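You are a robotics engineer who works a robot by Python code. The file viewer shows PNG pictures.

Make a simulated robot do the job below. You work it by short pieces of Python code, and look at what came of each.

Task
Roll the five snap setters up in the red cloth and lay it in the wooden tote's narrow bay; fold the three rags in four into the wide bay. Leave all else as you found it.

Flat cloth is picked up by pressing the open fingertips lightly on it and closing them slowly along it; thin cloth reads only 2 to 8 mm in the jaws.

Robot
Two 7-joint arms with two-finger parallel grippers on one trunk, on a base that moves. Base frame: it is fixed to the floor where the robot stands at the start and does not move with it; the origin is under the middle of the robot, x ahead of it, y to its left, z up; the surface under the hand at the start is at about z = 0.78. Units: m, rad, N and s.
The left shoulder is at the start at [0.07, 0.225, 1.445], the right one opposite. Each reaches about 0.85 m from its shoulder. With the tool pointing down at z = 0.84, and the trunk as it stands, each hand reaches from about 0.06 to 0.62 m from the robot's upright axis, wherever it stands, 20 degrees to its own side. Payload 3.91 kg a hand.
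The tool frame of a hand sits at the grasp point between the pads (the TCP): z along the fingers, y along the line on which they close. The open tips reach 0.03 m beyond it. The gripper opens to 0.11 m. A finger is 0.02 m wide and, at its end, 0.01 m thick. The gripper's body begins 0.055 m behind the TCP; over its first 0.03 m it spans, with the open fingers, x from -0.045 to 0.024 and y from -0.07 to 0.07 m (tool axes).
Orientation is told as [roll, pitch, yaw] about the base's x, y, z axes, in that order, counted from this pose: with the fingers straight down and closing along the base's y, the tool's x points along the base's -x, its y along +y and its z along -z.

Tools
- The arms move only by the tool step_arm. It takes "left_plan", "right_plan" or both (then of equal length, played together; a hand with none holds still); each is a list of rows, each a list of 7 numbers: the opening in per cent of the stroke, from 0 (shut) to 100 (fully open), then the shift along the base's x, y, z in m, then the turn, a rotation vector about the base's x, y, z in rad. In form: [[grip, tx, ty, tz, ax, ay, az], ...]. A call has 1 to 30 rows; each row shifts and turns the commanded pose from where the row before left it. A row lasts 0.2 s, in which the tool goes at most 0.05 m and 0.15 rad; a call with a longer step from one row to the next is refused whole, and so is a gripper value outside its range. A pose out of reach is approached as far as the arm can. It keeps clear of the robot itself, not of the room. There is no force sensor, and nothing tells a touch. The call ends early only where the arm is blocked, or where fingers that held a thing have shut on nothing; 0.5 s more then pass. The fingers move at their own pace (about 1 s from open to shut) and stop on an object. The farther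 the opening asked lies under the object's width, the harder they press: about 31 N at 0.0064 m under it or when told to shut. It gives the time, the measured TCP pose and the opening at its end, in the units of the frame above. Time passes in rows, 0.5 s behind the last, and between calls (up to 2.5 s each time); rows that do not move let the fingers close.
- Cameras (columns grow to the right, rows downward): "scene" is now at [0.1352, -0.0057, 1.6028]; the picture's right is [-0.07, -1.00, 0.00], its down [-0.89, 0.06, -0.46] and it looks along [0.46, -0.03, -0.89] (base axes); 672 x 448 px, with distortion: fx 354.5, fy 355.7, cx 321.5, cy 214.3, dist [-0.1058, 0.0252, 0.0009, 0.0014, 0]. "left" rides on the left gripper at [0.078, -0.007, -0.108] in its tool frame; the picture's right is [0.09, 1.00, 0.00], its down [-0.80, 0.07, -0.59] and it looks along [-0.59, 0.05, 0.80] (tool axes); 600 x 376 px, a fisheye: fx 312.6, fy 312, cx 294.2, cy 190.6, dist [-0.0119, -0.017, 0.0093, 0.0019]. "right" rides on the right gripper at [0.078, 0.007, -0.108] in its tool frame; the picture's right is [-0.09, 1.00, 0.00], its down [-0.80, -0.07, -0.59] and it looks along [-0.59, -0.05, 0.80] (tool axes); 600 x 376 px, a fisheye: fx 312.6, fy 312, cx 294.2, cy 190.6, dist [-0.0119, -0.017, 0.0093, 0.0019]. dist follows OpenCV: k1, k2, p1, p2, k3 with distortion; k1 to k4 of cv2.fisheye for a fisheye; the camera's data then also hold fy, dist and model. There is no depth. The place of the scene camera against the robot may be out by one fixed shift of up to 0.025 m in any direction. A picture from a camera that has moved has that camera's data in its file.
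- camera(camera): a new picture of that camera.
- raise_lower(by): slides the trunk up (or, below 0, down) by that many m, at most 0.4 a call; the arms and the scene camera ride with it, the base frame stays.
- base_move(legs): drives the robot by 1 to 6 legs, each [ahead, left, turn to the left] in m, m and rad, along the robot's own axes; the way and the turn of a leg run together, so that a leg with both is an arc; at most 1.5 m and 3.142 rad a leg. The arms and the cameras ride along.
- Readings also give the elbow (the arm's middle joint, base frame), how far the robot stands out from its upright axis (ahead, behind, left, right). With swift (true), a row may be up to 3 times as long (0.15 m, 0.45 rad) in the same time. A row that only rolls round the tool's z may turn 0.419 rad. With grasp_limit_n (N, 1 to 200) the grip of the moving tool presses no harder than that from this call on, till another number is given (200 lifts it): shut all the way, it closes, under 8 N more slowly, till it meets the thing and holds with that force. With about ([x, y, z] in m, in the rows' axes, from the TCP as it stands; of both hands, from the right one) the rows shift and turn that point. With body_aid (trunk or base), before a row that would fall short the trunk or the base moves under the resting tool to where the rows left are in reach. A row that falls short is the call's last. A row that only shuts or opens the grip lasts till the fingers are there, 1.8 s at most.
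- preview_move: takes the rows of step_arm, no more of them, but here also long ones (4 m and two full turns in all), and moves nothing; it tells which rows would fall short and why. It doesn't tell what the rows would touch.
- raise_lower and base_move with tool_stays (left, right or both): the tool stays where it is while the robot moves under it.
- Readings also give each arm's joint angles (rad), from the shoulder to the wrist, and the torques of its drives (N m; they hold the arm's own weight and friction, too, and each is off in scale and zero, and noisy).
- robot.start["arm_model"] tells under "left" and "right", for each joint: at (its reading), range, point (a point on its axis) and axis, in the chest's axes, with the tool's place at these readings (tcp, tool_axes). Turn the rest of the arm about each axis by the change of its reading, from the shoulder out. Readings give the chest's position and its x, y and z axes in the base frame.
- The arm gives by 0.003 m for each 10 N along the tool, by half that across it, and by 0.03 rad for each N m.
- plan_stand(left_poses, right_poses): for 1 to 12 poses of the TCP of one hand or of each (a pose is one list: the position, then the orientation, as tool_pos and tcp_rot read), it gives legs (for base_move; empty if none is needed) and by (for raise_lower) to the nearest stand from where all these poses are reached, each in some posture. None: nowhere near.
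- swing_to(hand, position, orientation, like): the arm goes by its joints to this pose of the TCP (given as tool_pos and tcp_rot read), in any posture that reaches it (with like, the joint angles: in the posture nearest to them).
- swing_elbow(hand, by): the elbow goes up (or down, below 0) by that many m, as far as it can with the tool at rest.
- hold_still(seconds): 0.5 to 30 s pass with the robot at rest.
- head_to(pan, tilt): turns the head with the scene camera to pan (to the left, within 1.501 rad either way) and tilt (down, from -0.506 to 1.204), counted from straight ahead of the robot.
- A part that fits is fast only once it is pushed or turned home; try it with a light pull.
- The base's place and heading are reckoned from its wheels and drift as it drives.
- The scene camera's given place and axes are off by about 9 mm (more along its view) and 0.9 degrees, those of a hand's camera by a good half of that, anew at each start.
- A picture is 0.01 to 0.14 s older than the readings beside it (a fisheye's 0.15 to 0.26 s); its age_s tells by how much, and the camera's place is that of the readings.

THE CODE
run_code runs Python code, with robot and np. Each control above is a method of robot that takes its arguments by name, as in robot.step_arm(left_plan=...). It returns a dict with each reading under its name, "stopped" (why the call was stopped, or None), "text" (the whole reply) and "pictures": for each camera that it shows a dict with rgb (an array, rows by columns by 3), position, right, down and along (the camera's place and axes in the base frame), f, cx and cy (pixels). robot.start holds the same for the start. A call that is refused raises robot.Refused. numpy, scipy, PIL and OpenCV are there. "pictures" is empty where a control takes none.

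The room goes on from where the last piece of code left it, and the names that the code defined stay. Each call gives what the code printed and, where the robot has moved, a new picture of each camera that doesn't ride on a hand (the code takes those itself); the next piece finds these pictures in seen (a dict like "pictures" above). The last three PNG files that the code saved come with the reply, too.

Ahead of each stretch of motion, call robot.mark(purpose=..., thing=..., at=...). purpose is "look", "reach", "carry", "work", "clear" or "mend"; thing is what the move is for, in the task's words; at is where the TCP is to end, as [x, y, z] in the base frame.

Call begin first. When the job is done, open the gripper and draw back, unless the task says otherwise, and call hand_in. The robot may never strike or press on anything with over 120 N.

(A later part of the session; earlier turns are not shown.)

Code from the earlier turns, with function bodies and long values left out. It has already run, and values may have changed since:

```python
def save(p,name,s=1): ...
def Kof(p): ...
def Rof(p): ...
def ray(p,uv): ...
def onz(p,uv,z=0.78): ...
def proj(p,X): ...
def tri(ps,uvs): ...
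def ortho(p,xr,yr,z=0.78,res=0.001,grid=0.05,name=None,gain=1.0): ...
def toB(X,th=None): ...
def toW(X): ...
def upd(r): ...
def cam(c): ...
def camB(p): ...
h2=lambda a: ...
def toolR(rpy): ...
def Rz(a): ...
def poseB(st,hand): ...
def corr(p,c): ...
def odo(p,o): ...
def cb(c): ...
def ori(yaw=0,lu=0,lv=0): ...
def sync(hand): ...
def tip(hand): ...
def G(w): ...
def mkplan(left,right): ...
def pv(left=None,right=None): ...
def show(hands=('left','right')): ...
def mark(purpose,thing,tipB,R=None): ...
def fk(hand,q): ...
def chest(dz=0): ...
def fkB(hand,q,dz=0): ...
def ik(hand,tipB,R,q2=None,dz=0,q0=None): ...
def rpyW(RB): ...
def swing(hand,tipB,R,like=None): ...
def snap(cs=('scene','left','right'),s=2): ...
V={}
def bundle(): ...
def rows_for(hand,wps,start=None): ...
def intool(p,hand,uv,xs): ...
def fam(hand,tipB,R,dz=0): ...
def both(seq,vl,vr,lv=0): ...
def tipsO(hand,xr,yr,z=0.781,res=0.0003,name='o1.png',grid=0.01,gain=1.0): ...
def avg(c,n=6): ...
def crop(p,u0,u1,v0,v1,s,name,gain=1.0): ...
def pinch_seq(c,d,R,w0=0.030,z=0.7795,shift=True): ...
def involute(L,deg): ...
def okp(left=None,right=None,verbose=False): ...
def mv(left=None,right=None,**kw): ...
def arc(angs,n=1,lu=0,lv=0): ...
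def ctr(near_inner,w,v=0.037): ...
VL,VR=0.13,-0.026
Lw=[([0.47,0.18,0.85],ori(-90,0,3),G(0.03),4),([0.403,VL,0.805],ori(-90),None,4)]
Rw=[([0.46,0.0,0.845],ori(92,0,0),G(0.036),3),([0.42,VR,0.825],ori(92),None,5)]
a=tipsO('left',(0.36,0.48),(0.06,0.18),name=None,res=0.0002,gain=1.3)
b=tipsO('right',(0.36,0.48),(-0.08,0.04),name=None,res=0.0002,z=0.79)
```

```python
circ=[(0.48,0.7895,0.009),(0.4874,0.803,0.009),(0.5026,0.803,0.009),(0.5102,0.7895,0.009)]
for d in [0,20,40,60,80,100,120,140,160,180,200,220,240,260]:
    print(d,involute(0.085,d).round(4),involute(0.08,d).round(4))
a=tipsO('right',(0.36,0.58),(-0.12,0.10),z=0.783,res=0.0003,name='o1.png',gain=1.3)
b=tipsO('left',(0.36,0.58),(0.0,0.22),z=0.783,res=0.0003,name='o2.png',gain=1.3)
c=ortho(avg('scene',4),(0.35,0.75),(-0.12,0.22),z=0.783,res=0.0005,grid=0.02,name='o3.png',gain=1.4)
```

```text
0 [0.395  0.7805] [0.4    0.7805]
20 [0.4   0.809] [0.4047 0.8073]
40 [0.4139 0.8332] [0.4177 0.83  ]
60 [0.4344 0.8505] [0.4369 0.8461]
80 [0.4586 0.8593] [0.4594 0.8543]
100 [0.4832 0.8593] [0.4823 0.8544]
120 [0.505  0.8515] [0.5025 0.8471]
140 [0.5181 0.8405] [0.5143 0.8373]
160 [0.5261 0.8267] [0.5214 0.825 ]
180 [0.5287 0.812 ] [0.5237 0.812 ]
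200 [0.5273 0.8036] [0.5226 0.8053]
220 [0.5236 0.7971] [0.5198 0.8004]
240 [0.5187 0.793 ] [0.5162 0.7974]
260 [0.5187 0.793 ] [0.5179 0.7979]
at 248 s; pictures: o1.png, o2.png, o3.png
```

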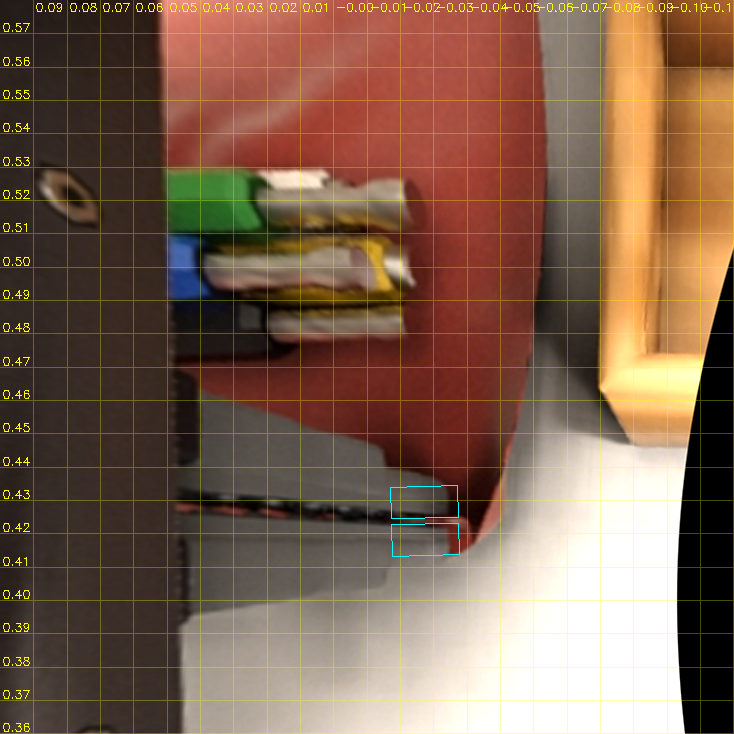

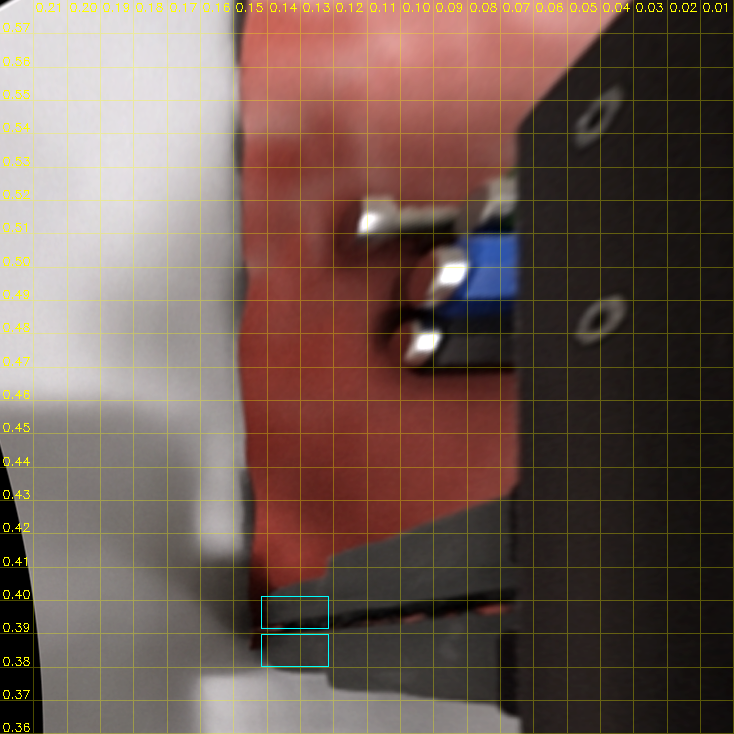

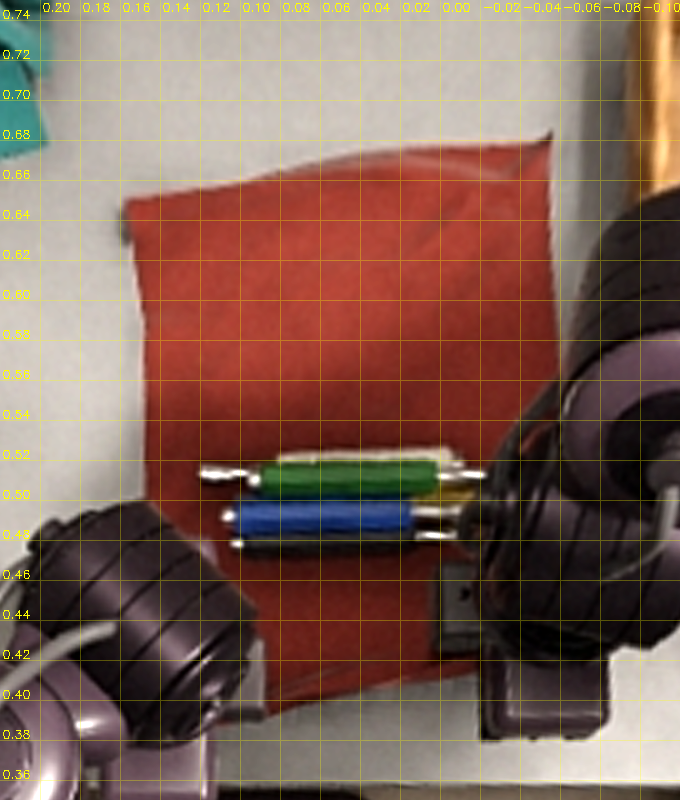

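```python
Lw=[];Rw=[]
for d,Lr,vr,lu in[(25,0.066,-0.031,-2),(50,0.072,-0.036,0),(75,0.076,-0.039,3),(100,0.077,-0.040,7)]:
    a=involute(0.085,d);b=involute(Lr,d)
    Lw.append(([a[0],0.1316,a[1]],ori(-90,lu),0,2));Rw.append(([b[0],vr,b[1]],ori(90,lu),0,2))
print(okp(Lw,Rw,True))
mark('work','red cloth',Lw[-1][0],Lw[-1][1])
mv(left=Lw,right=Rw)
snap(('scene','left','right'))
```

```text
PREVIEW 8 every row is in reach
True
left tip [0.484  0.1314 0.8594] err [ 0.0007 -0.      0.0001] rerr 0.007 w 0.0018 q [-0.15  0.01 -0.49  1.85  0.   -1.81 -1.08] elb [0.188 0.3   1.049]
right tip [ 0.4825 -0.039   0.8533] err [0.0007 0.0007 0.0019] rerr 0.010 w 0.0018 q [ 1.4   0.54 -2.08  1.85 -1.05 -0.18  1.27] elb [ 0.476 -0.284  1.293]
at 250 s; pictures: scene, scene.png, left.png, right.png
```

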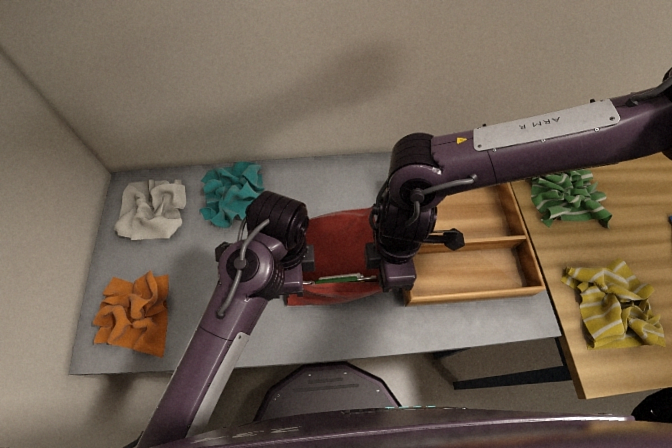

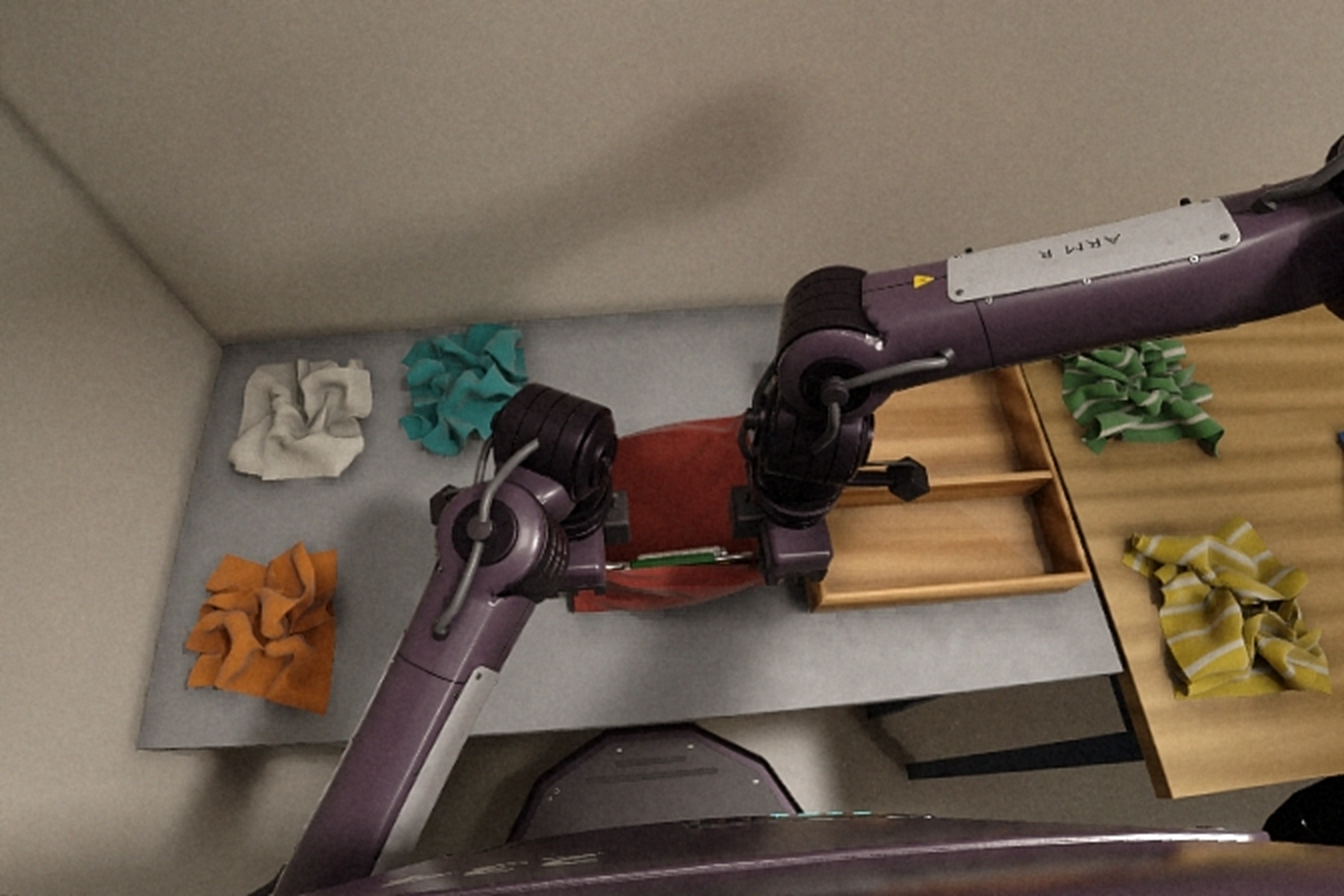

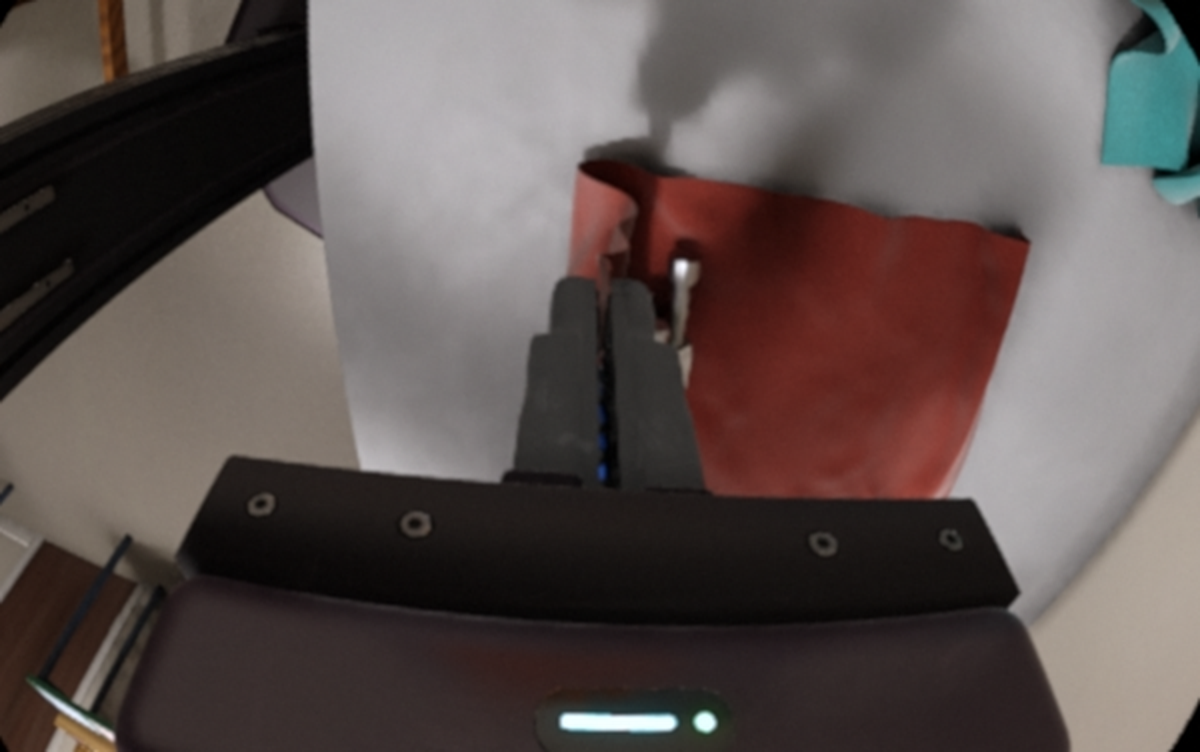

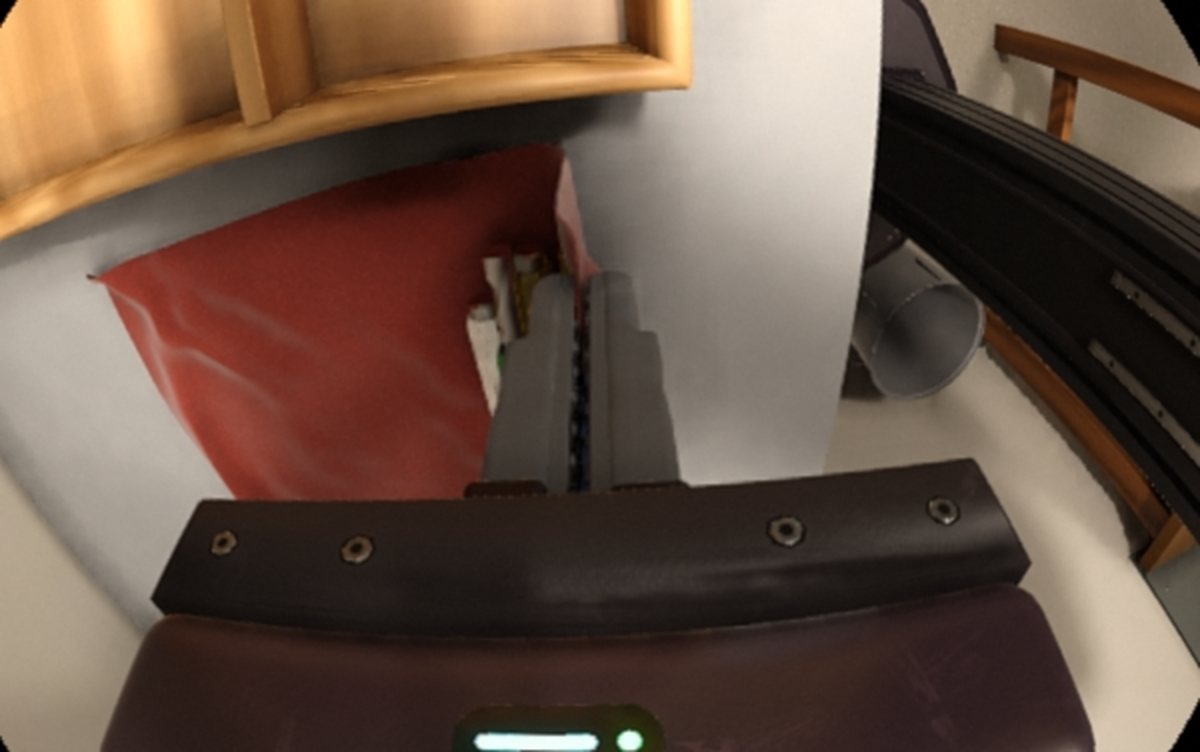

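```python
crop(avg('right',3),210,330,50,190,6,'c1.png',1.4)
crop(avg('left',3),260,380,60,200,6,'c2.png',1.4)
c=ortho(avg('scene',4),(0.40,0.70),(-0.10,0.20),z=0.783,res=0.0004,grid=0.02,name='o3.png',gain=1.4)
```

```text
at 250 s; pictures: c1.png, c2.png, o3.png
```

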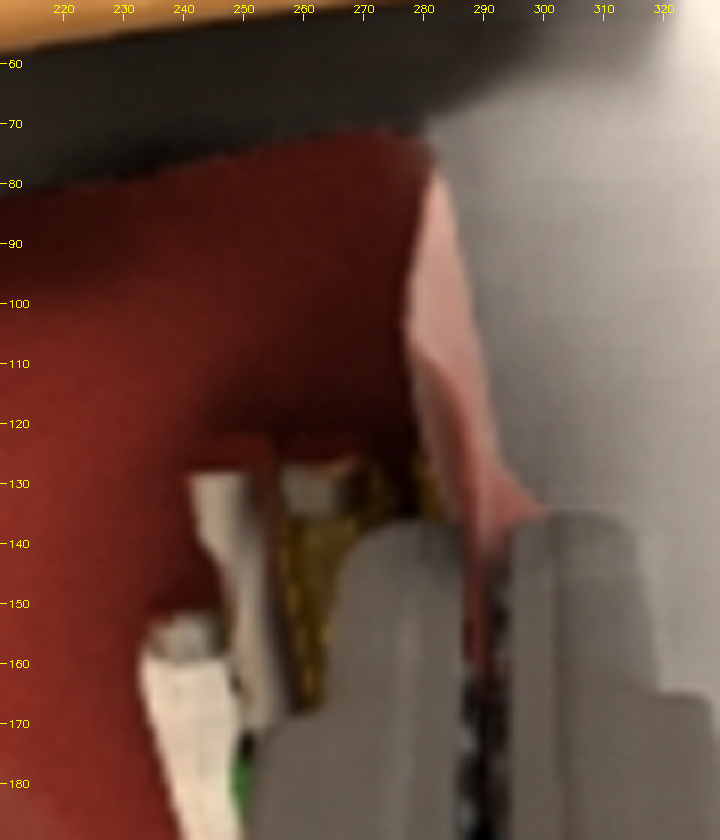

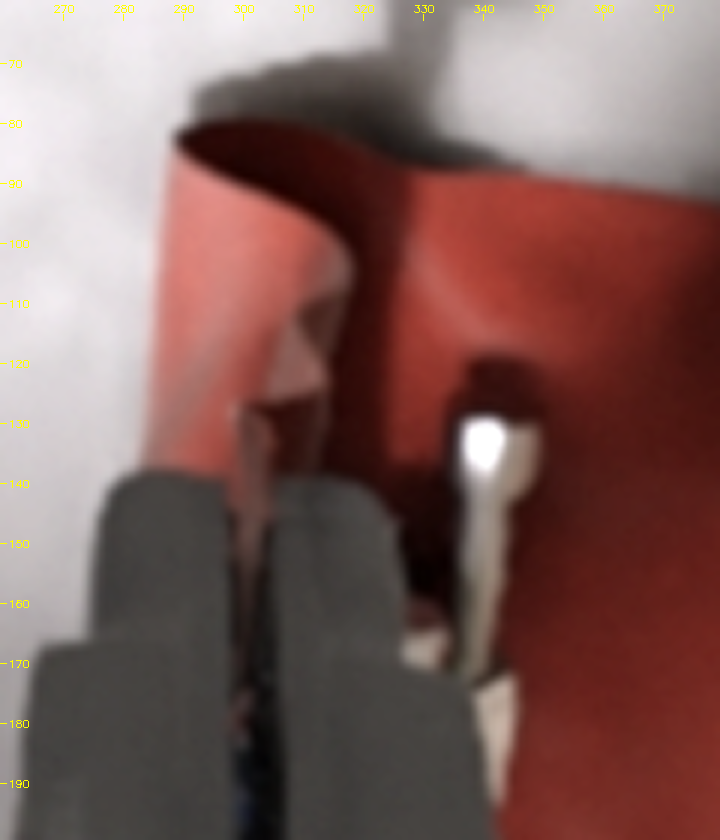

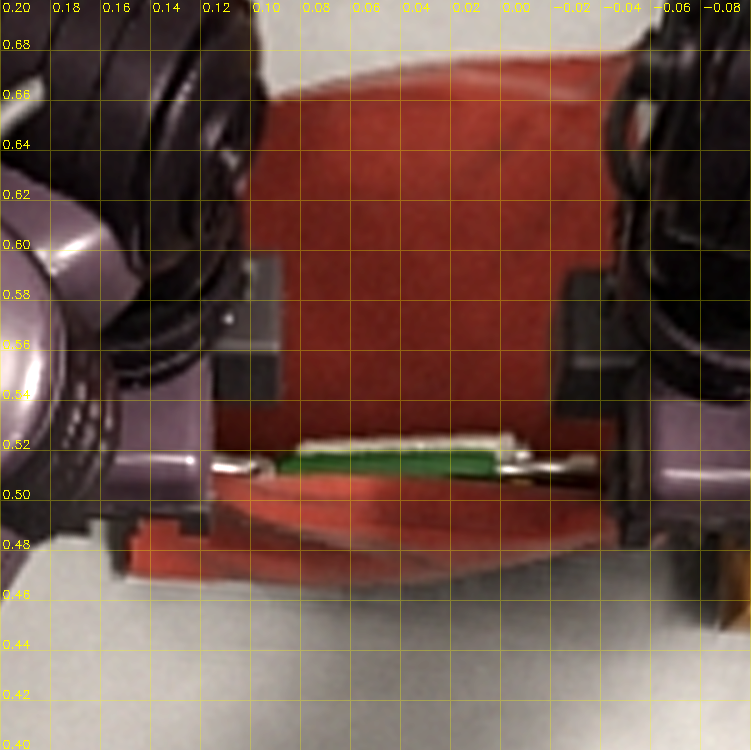

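```python
Lw=[];Rw=[]
for (ul,zl,ur,zr,vl,vr,lu) in[(0.508,0.851,0.501,0.843,0.131,-0.041,12),(0.524,0.834,0.515,0.829,0.130,-0.043,17),(0.530,0.814,0.521,0.813,0.130,-0.044,22),(0.529,0.797,0.522,0.800,0.130,-0.044,25)]:
    Lw.append(([ul,vl,zl],ori(-90,lu),0,2));Rw.append(([ur,vr,zr],ori(90,lu),0,2))
print(okp(Lw,Rw,True))
mark('work','red cloth',Lw[-1][0],Lw[-1][1])
mv(left=Lw,right=Rw)
snap(('scene','left','right'))
```

```text
PREVIEW 8 left hand would fall short: row 8 (row 8: the arm would meet the robot's body; short by 0.007 m and 0.035 rad; another posture of the arm reaches the last pose; with body_aid the robot looks for a place from which the rows are in 
False
PREVIEW 8 left hand would fall short: row 8 (row 8: the arm would meet the robot's body; short by 0.007 m and 0.035 rad; another posture of the arm reaches the last pose; with body_aid the robot looks for a place from which the rows are in 
Traceback (most recent call last):
  File "code91", line 6, in <module>
    mv(left=Lw,right=Rw)
    ~~^^^^^^^^^^^^^^^^^^
  File "code47", line 9, in mv
    if not okp(left,right): raise RuntimeError('preview failed; nothing moved')
                            ^^^^^^^^^^^^^^^^^^^^^^^^^^^^^^^^^^^^^^^^^^^^^^^^^^^
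RuntimeError: preview failed; nothing moved
at 250 s; pictures: scene
```

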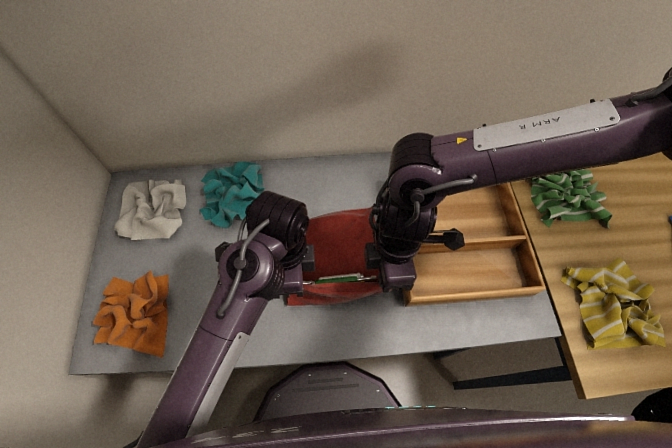

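```python
def flap(luL,lvL,luR=25):
    Lw=[];Rw=[]
    for (ul,zl,ur,zr,vl,vr,f) in[(0.508,0.851,0.501,0.843,0.131,-0.041,.28),(0.524,0.834,0.515,0.829,0.130,-0.043,.55),(0.530,0.814,0.521,0.813,0.130,-0.044,.8),(0.529,0.797,0.522,0.800,0.130,-0.044,1)]:
        Lw.append(([ul,vl,zl],ori(-90,7+(luL-7)*f,lvL*f),0,2));Rw.append(([ur,vr,zr],ori(90,7+(luR-7)*f),0,2))
    return Lw,Rw
for luL,lvL in[(20,0),(15,0),(10,0),(25,8),(20,8),(25,15)]:
    Lw,Rw=flap(luL,lvL)
    Lw2=Lw+[([0.545,0.131,0.805],ori(-90,luL,lvL),G(0.02),2),([0.58,0.135,0.83],ori(-90,luL/2,lvL/2),G(0.03),2),([0.63,0.135,0.82],ori(-90,0,0),G(0.03),3),([0.632,0.135,0.7795],ori(-90,0,0),G(0.03),2)]
    print(luL,lvL,okp(Lw,Rw),okp(Lw2,None))
```

```text
20 0 True True
15 0 True True
10 0 True True
PREVIEW 8 left hand would fall short: row 7 (row 7: the arm would meet the robot's body; short by 0.01 m and 0.035 rad; another posture of the arm reaches the last pose; with body_aid the robot looks for a place from which the rows are in r
PREVIEW 17 left hand would fall short: row 7, 17 (row 7: the arm would meet the robot's body; short by 0.011 m and 0.035 rad; another posture of the arm reaches the last pose; with body_aid the robot looks for a place from which the rows are
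25 8 False False
PREVIEW 8 left hand would fall short: row 8 (row 8: the arm would meet the robot's body; short by 0.007 m and 0.035 rad; another posture of the arm reaches the last pose; with body_aid the robot looks for a place from which the rows are in 
PREVIEW 17 left hand would fall short: row 8, 10 (row 8: the arm would meet the robot's body; short by 0.007 m and 0.035 rad; another posture of the arm reaches the last pose; with body_aid the robot looks for a place from which the rows are
20 8 False False
PREVIEW 8 left hand would fall short: row 7, 8 (row 7: the arm would meet the robot's body; short by 0.011 m and 0.035 rad; another posture of the arm reaches the last pose; with body_aid the robot looks for a place from which the rows are 
PREVIEW 17 left hand would fall short: row 7, 8 (row 7: the arm would meet the robot's body; short by 0.011 m and 0.035 rad; another posture of the arm reaches the last pose; with body_aid the robot looks for a place from which the rows are 
25 15 False False
at 250 s; pictures: scene
```

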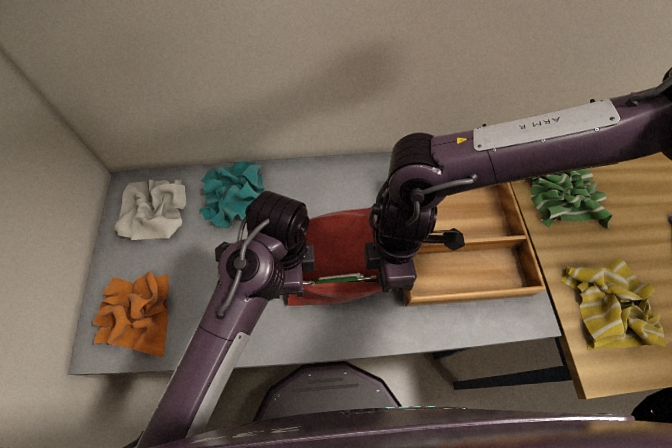

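```python
Lw,Rw=flap(18,0)
mark('work','red cloth',Lw[-1][0],Lw[-1][1])
mv(left=Lw,right=Rw)
snap(('scene','left','right'))
```

```text
left tip [0.5303 0.1292 0.7968] err [ 0.0012 -0.0007 -0.0001] rerr 0.004 w 0.0018 q [ 0.09 -0.15 -0.33  1.36 -0.02 -1.78 -1.19] elb [0.258 0.255 1.055]
right tip [ 0.5231 -0.0427  0.8012] err [0.0011 0.0012 0.0012] rerr 0.006 w 0.0018 q [ 1.28  0.28 -2.1   1.2  -1.14  0.3   0.96] elb [ 0.493 -0.21   1.253]
at 252 s; pictures: scene, scene.png, left.png, right.png
```

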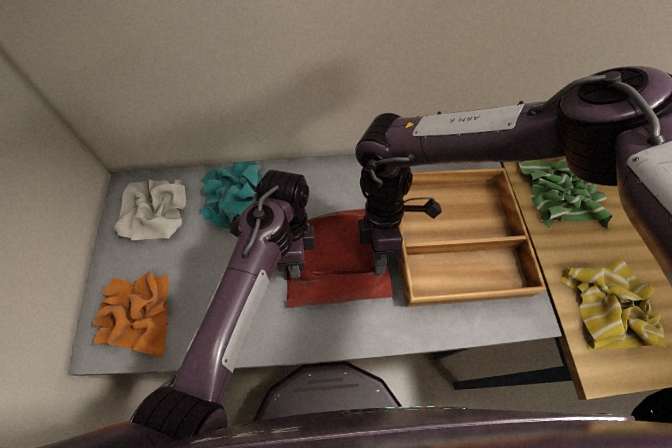

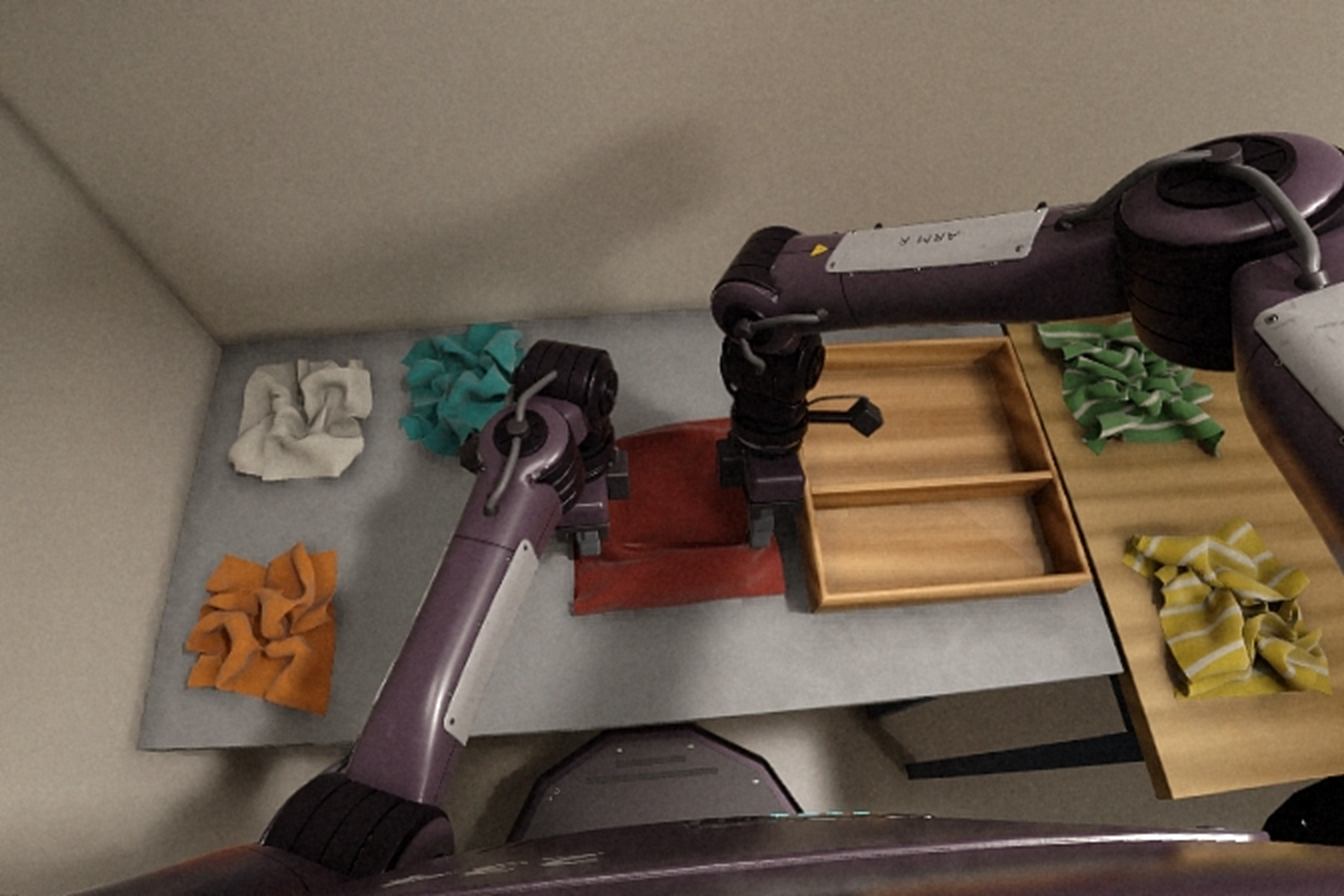

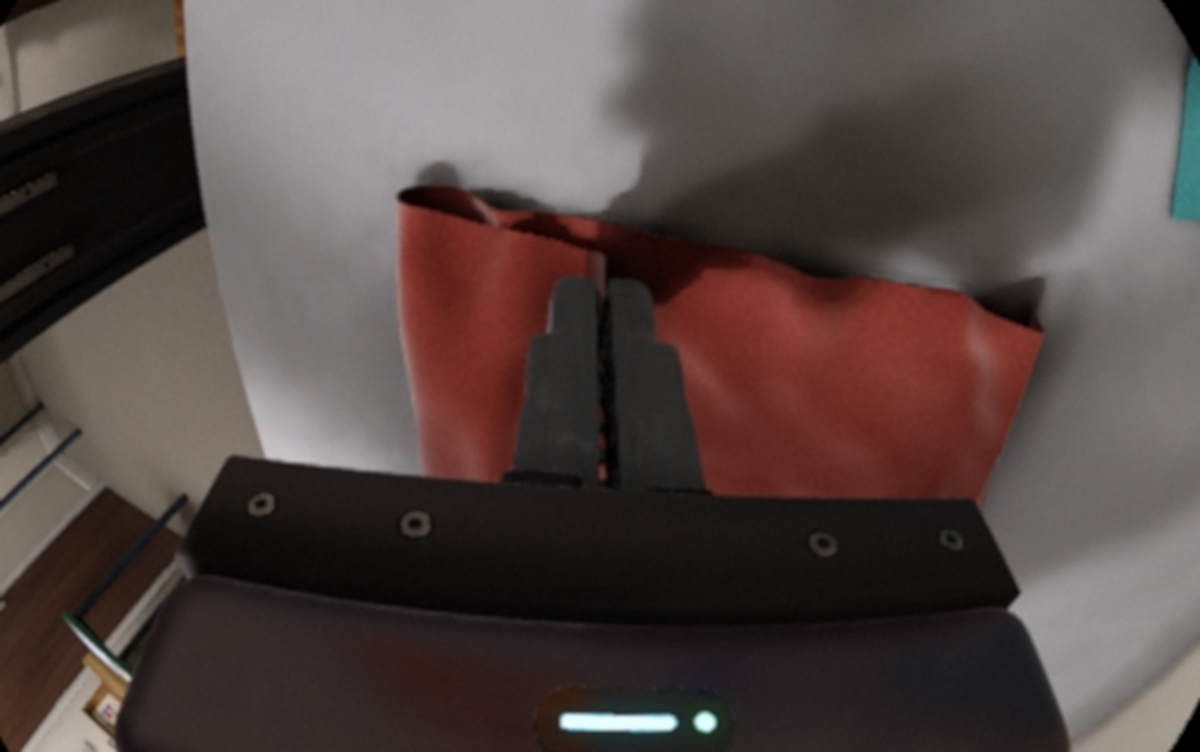

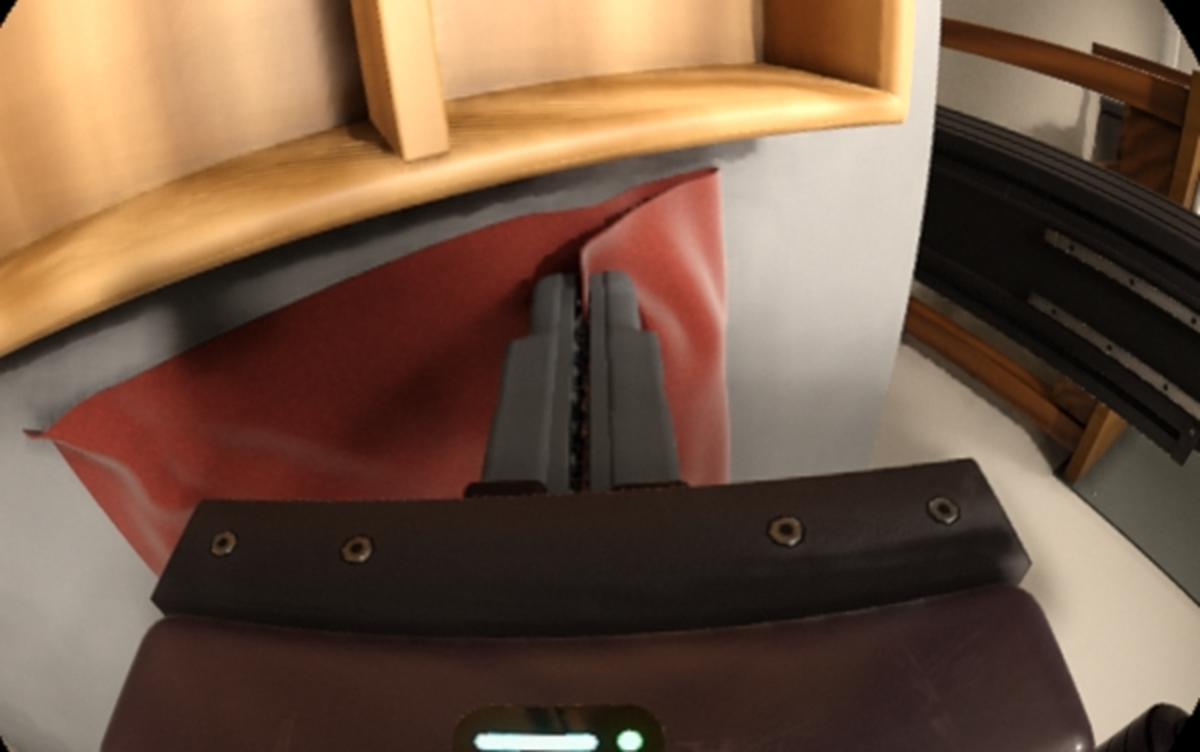

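```python
Lw=[([0.536,0.130,0.795],ori(-90,18),0,1),([0.539,0.130,0.795],ori(-90,18),G(0.014),2),([0.546,0.130,0.797],ori(-90,18),G(0.02),2),([0.565,0.131,0.815],ori(-90,15),G(0.024),2),([0.60,0.133,0.835],ori(-90,6),G(0.03),2),([0.625,0.133,0.83],ori(-90,0),G(0.03),2)]
Rw=[([0.525,-0.044,0.798],ori(90,25),0,1),([0.528,-0.044,0.798],ori(90,25),G(0.014),2),([0.535,-0.044,0.800],ori(90,25),G(0.02),2),([0.56,-0.042,0.818],ori(90,19),G(0.024),2),([0.61,-0.037,0.838],ori(90,8),G(0.03),2),([0.65,-0.033,0.83],ori(90,0),G(0.03),2)]
print(okp(Lw,Rw,True))
mark('clear','red cloth',Lw[-1][0],Lw[-1][1])
mv(left=Lw,right=Rw)
snap(('scene','left','right'))
```

```text
PREVIEW 11 every row is in reach
True
left tip [0.6267 0.1337 0.8296] err [ 0.0017  0.0007 -0.0004] rerr 0.002 w 0.0298 q [ 0.2  -0.09 -0.44  1.39  0.26 -1.6  -1.38] elb [0.292 0.271 1.06 ]
right tip [ 0.6505 -0.0327  0.8314] err [0.0005 0.0002 0.0014] rerr 0.008 w 0.0298 q [ 1.4   0.31 -2.09  1.26 -0.97  0.    1.  ] elb [ 0.5   -0.22   1.288]
at 255 s; pictures: scene, scene.png, left.png, right.png
```

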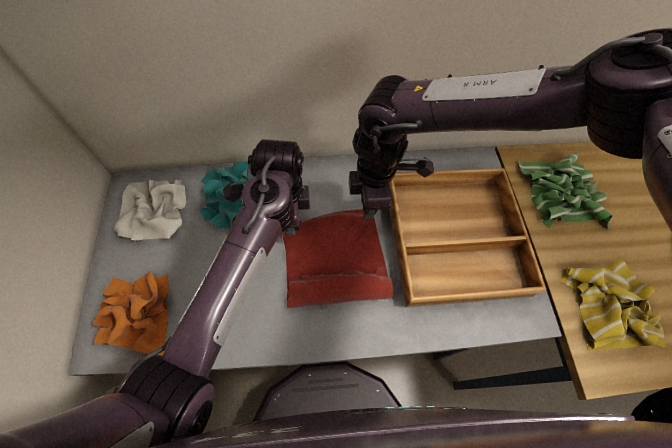

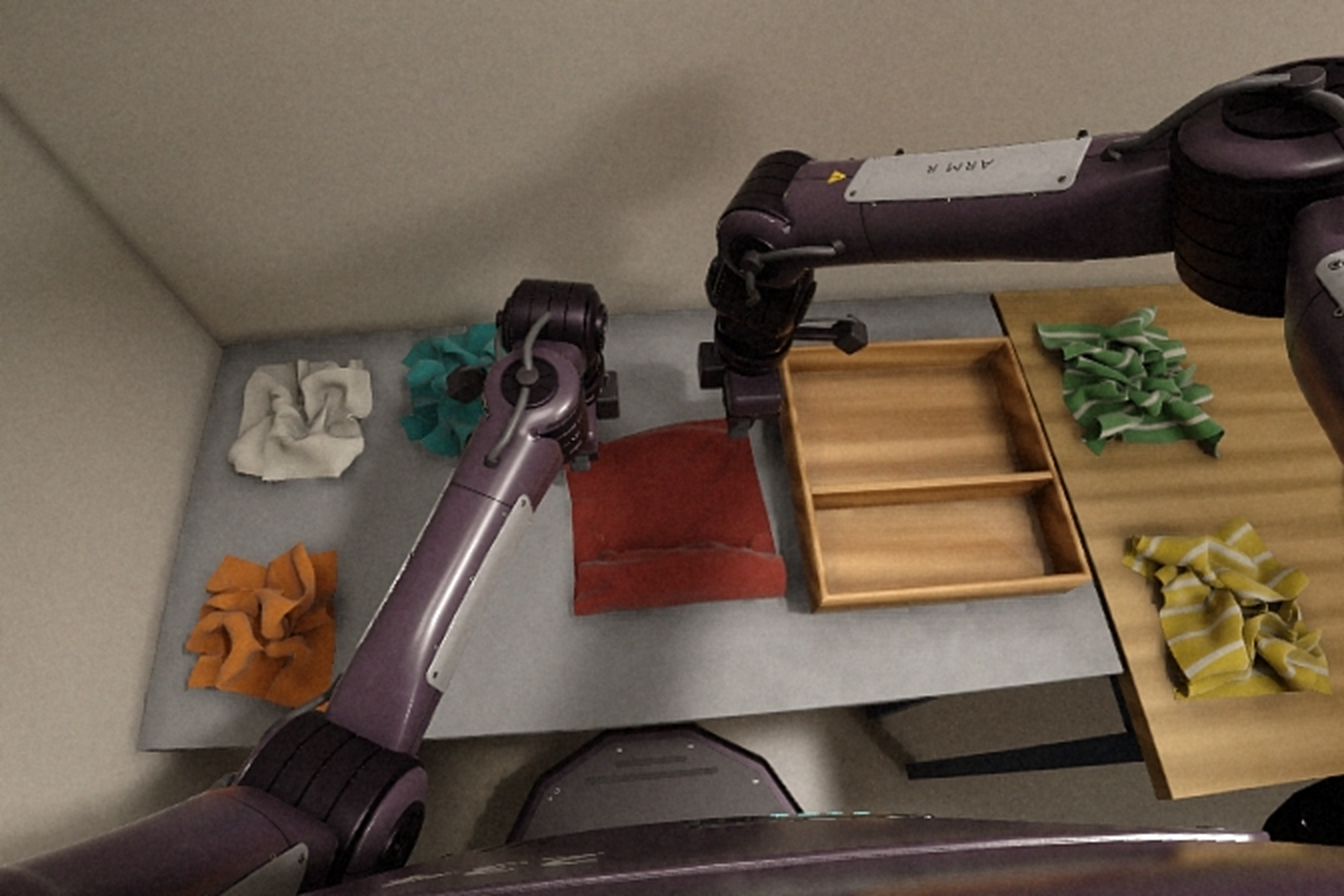

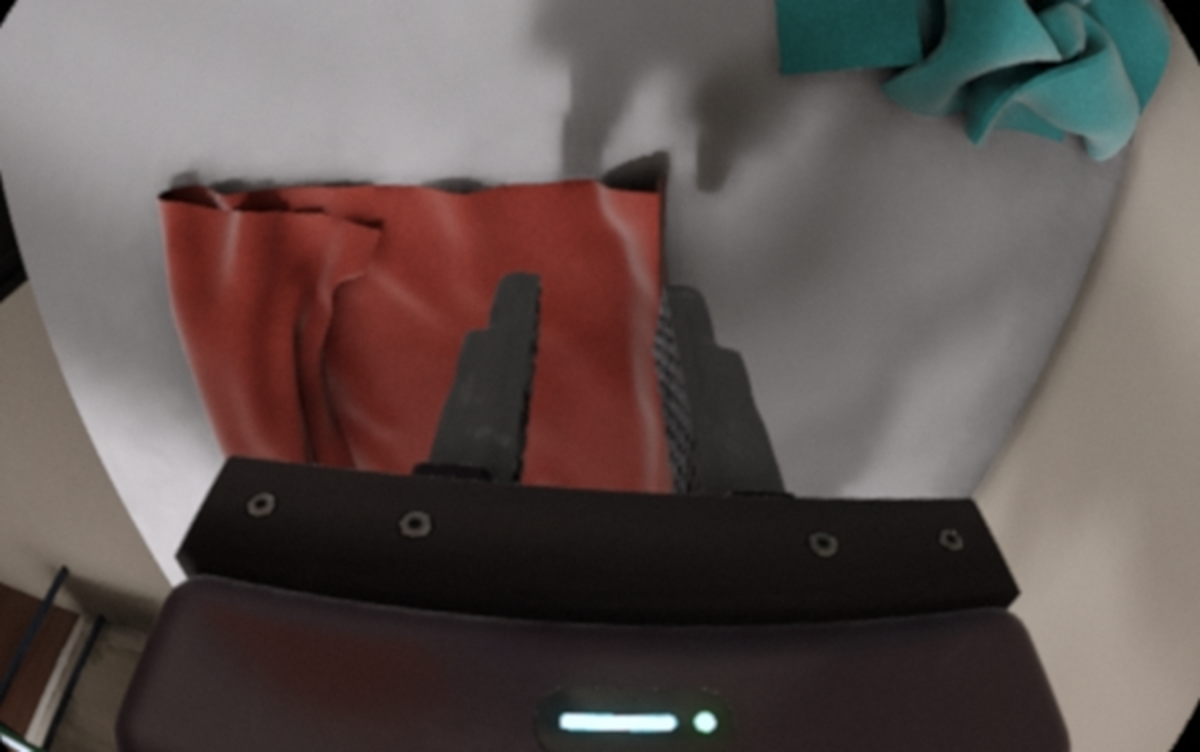

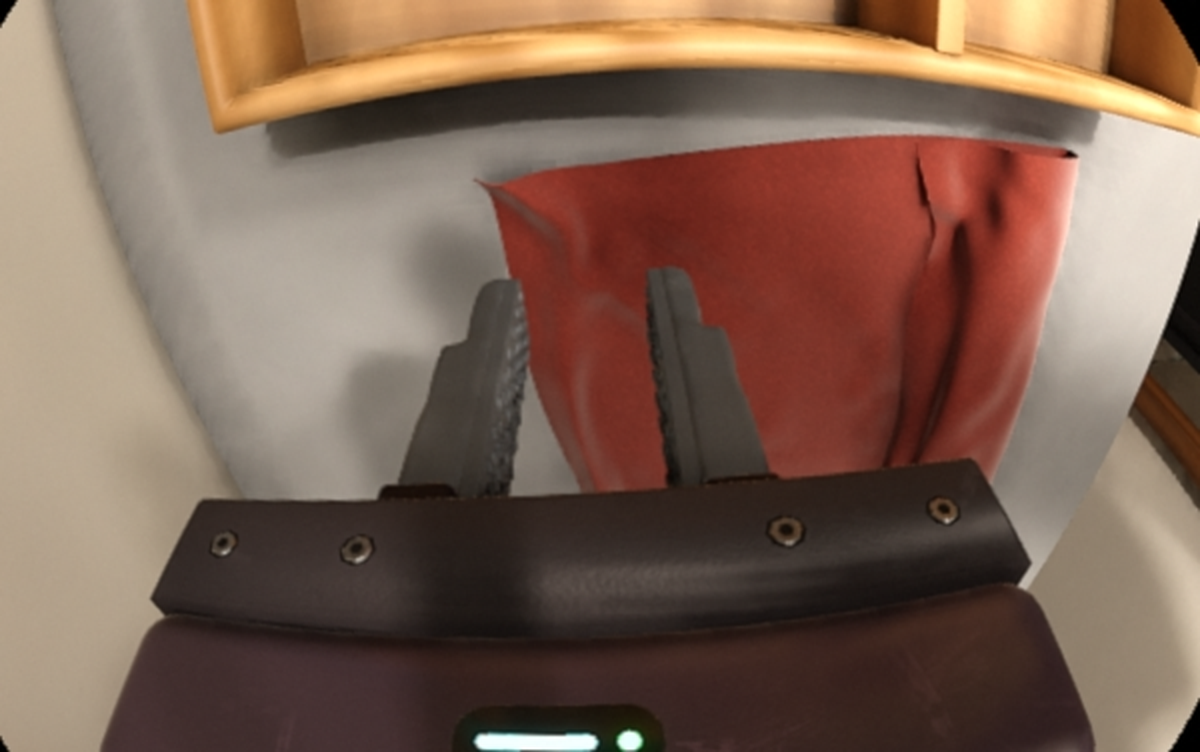

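```python
V['left']=avg('left',3);V['right']=avg('right',3)
a=tipsO('left',(0.45,0.70),(0.0,0.20),z=0.783,res=0.0003,name='o1.png',gain=1.3)
b=tipsO('right',(0.45,0.72),(-0.10,0.10),z=0.783,res=0.0003,name='o2.png',gain=1.3)
crop(V['left'],280,360,60,160,8,'c1.png',1.5)
```

```text
at 255 s; pictures: o1.png, o2.png, c1.png
```

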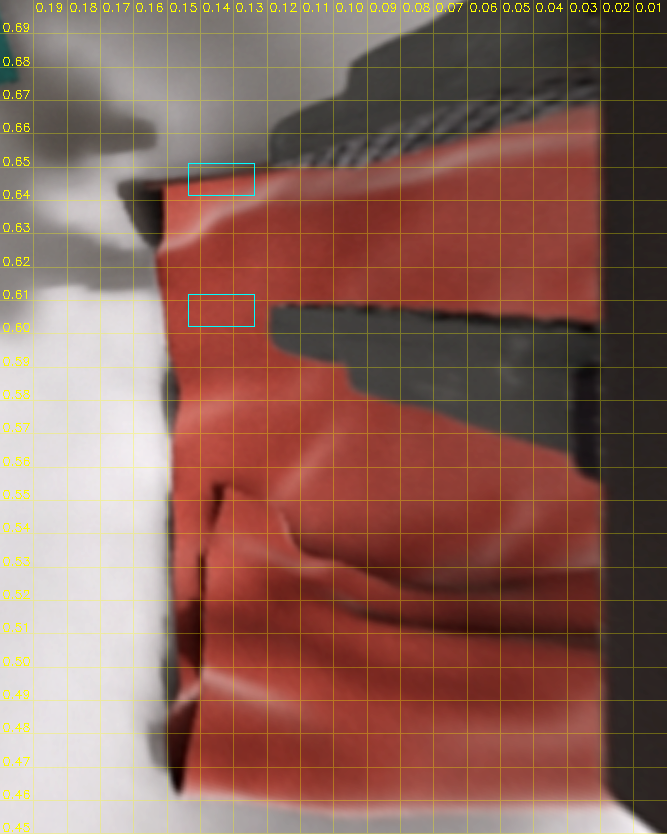

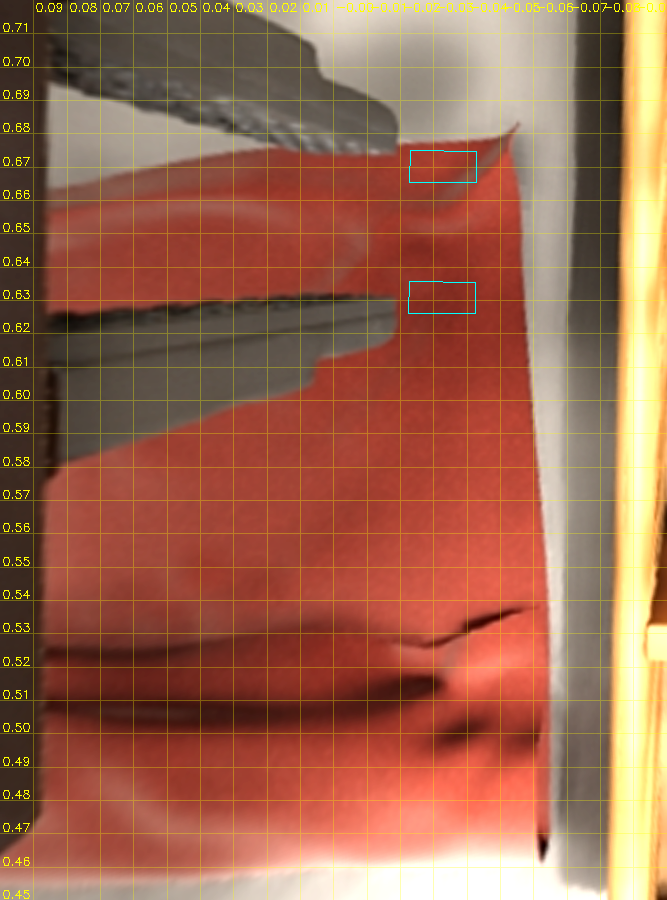

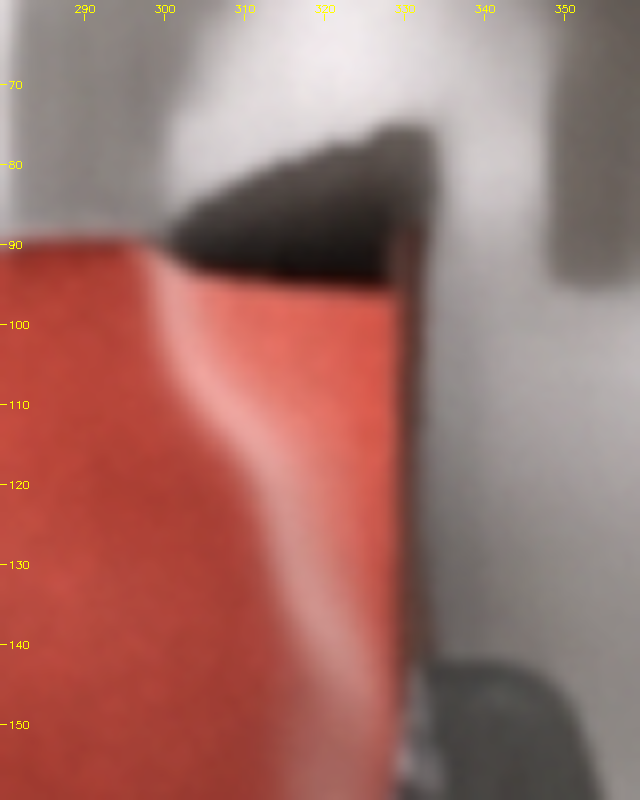

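```python
RL=ori(-90);RR=ori(90)
cl=[0.6365,0.1365];cr=[0.6555,-0.0345]
Lw=[([cl[0],cl[1],0.795],RL,G(0.030),2),([cl[0],cl[1],0.7795],RL,G(0.030),2)]
Rw=[([cr[0],cr[1],0.795],RR,G(0.028),2),([cr[0],cr[1],0.7785],RR,G(0.028),2)]
mark('reach','red cloth',Lw[-1][0],RL)
mv(left=Lw,right=Rw)
snap(('left','right'))
a=tipsO('left',(0.58,0.70),(0.08,0.20),z=0.782,res=0.0002,name='o1.png',gain=1.3)
b=tipsO('right',(0.60,0.72),(-0.09,0.03),z=0.782,res=0.0002,name='o2.png',gain=1.3)
```

```text
left tip [0.6379 0.1368 0.7807] err [0.0014 0.0003 0.0012] rerr 0.002 w 0.0298 q [ 0.24 -0.13 -0.38  1.18  0.22 -1.45 -1.38] elb [0.303 0.26  1.065]
right tip [ 0.6563 -0.0335  0.7813] err [0.0007 0.0009 0.0028] rerr 0.008 w 0.0269 q [ 1.28  0.24 -2.11  1.07 -0.9   0.02  0.93] elb [ 0.495 -0.198  1.254]
at 257 s; pictures: scene, right.png, o1.png, o2.png
```

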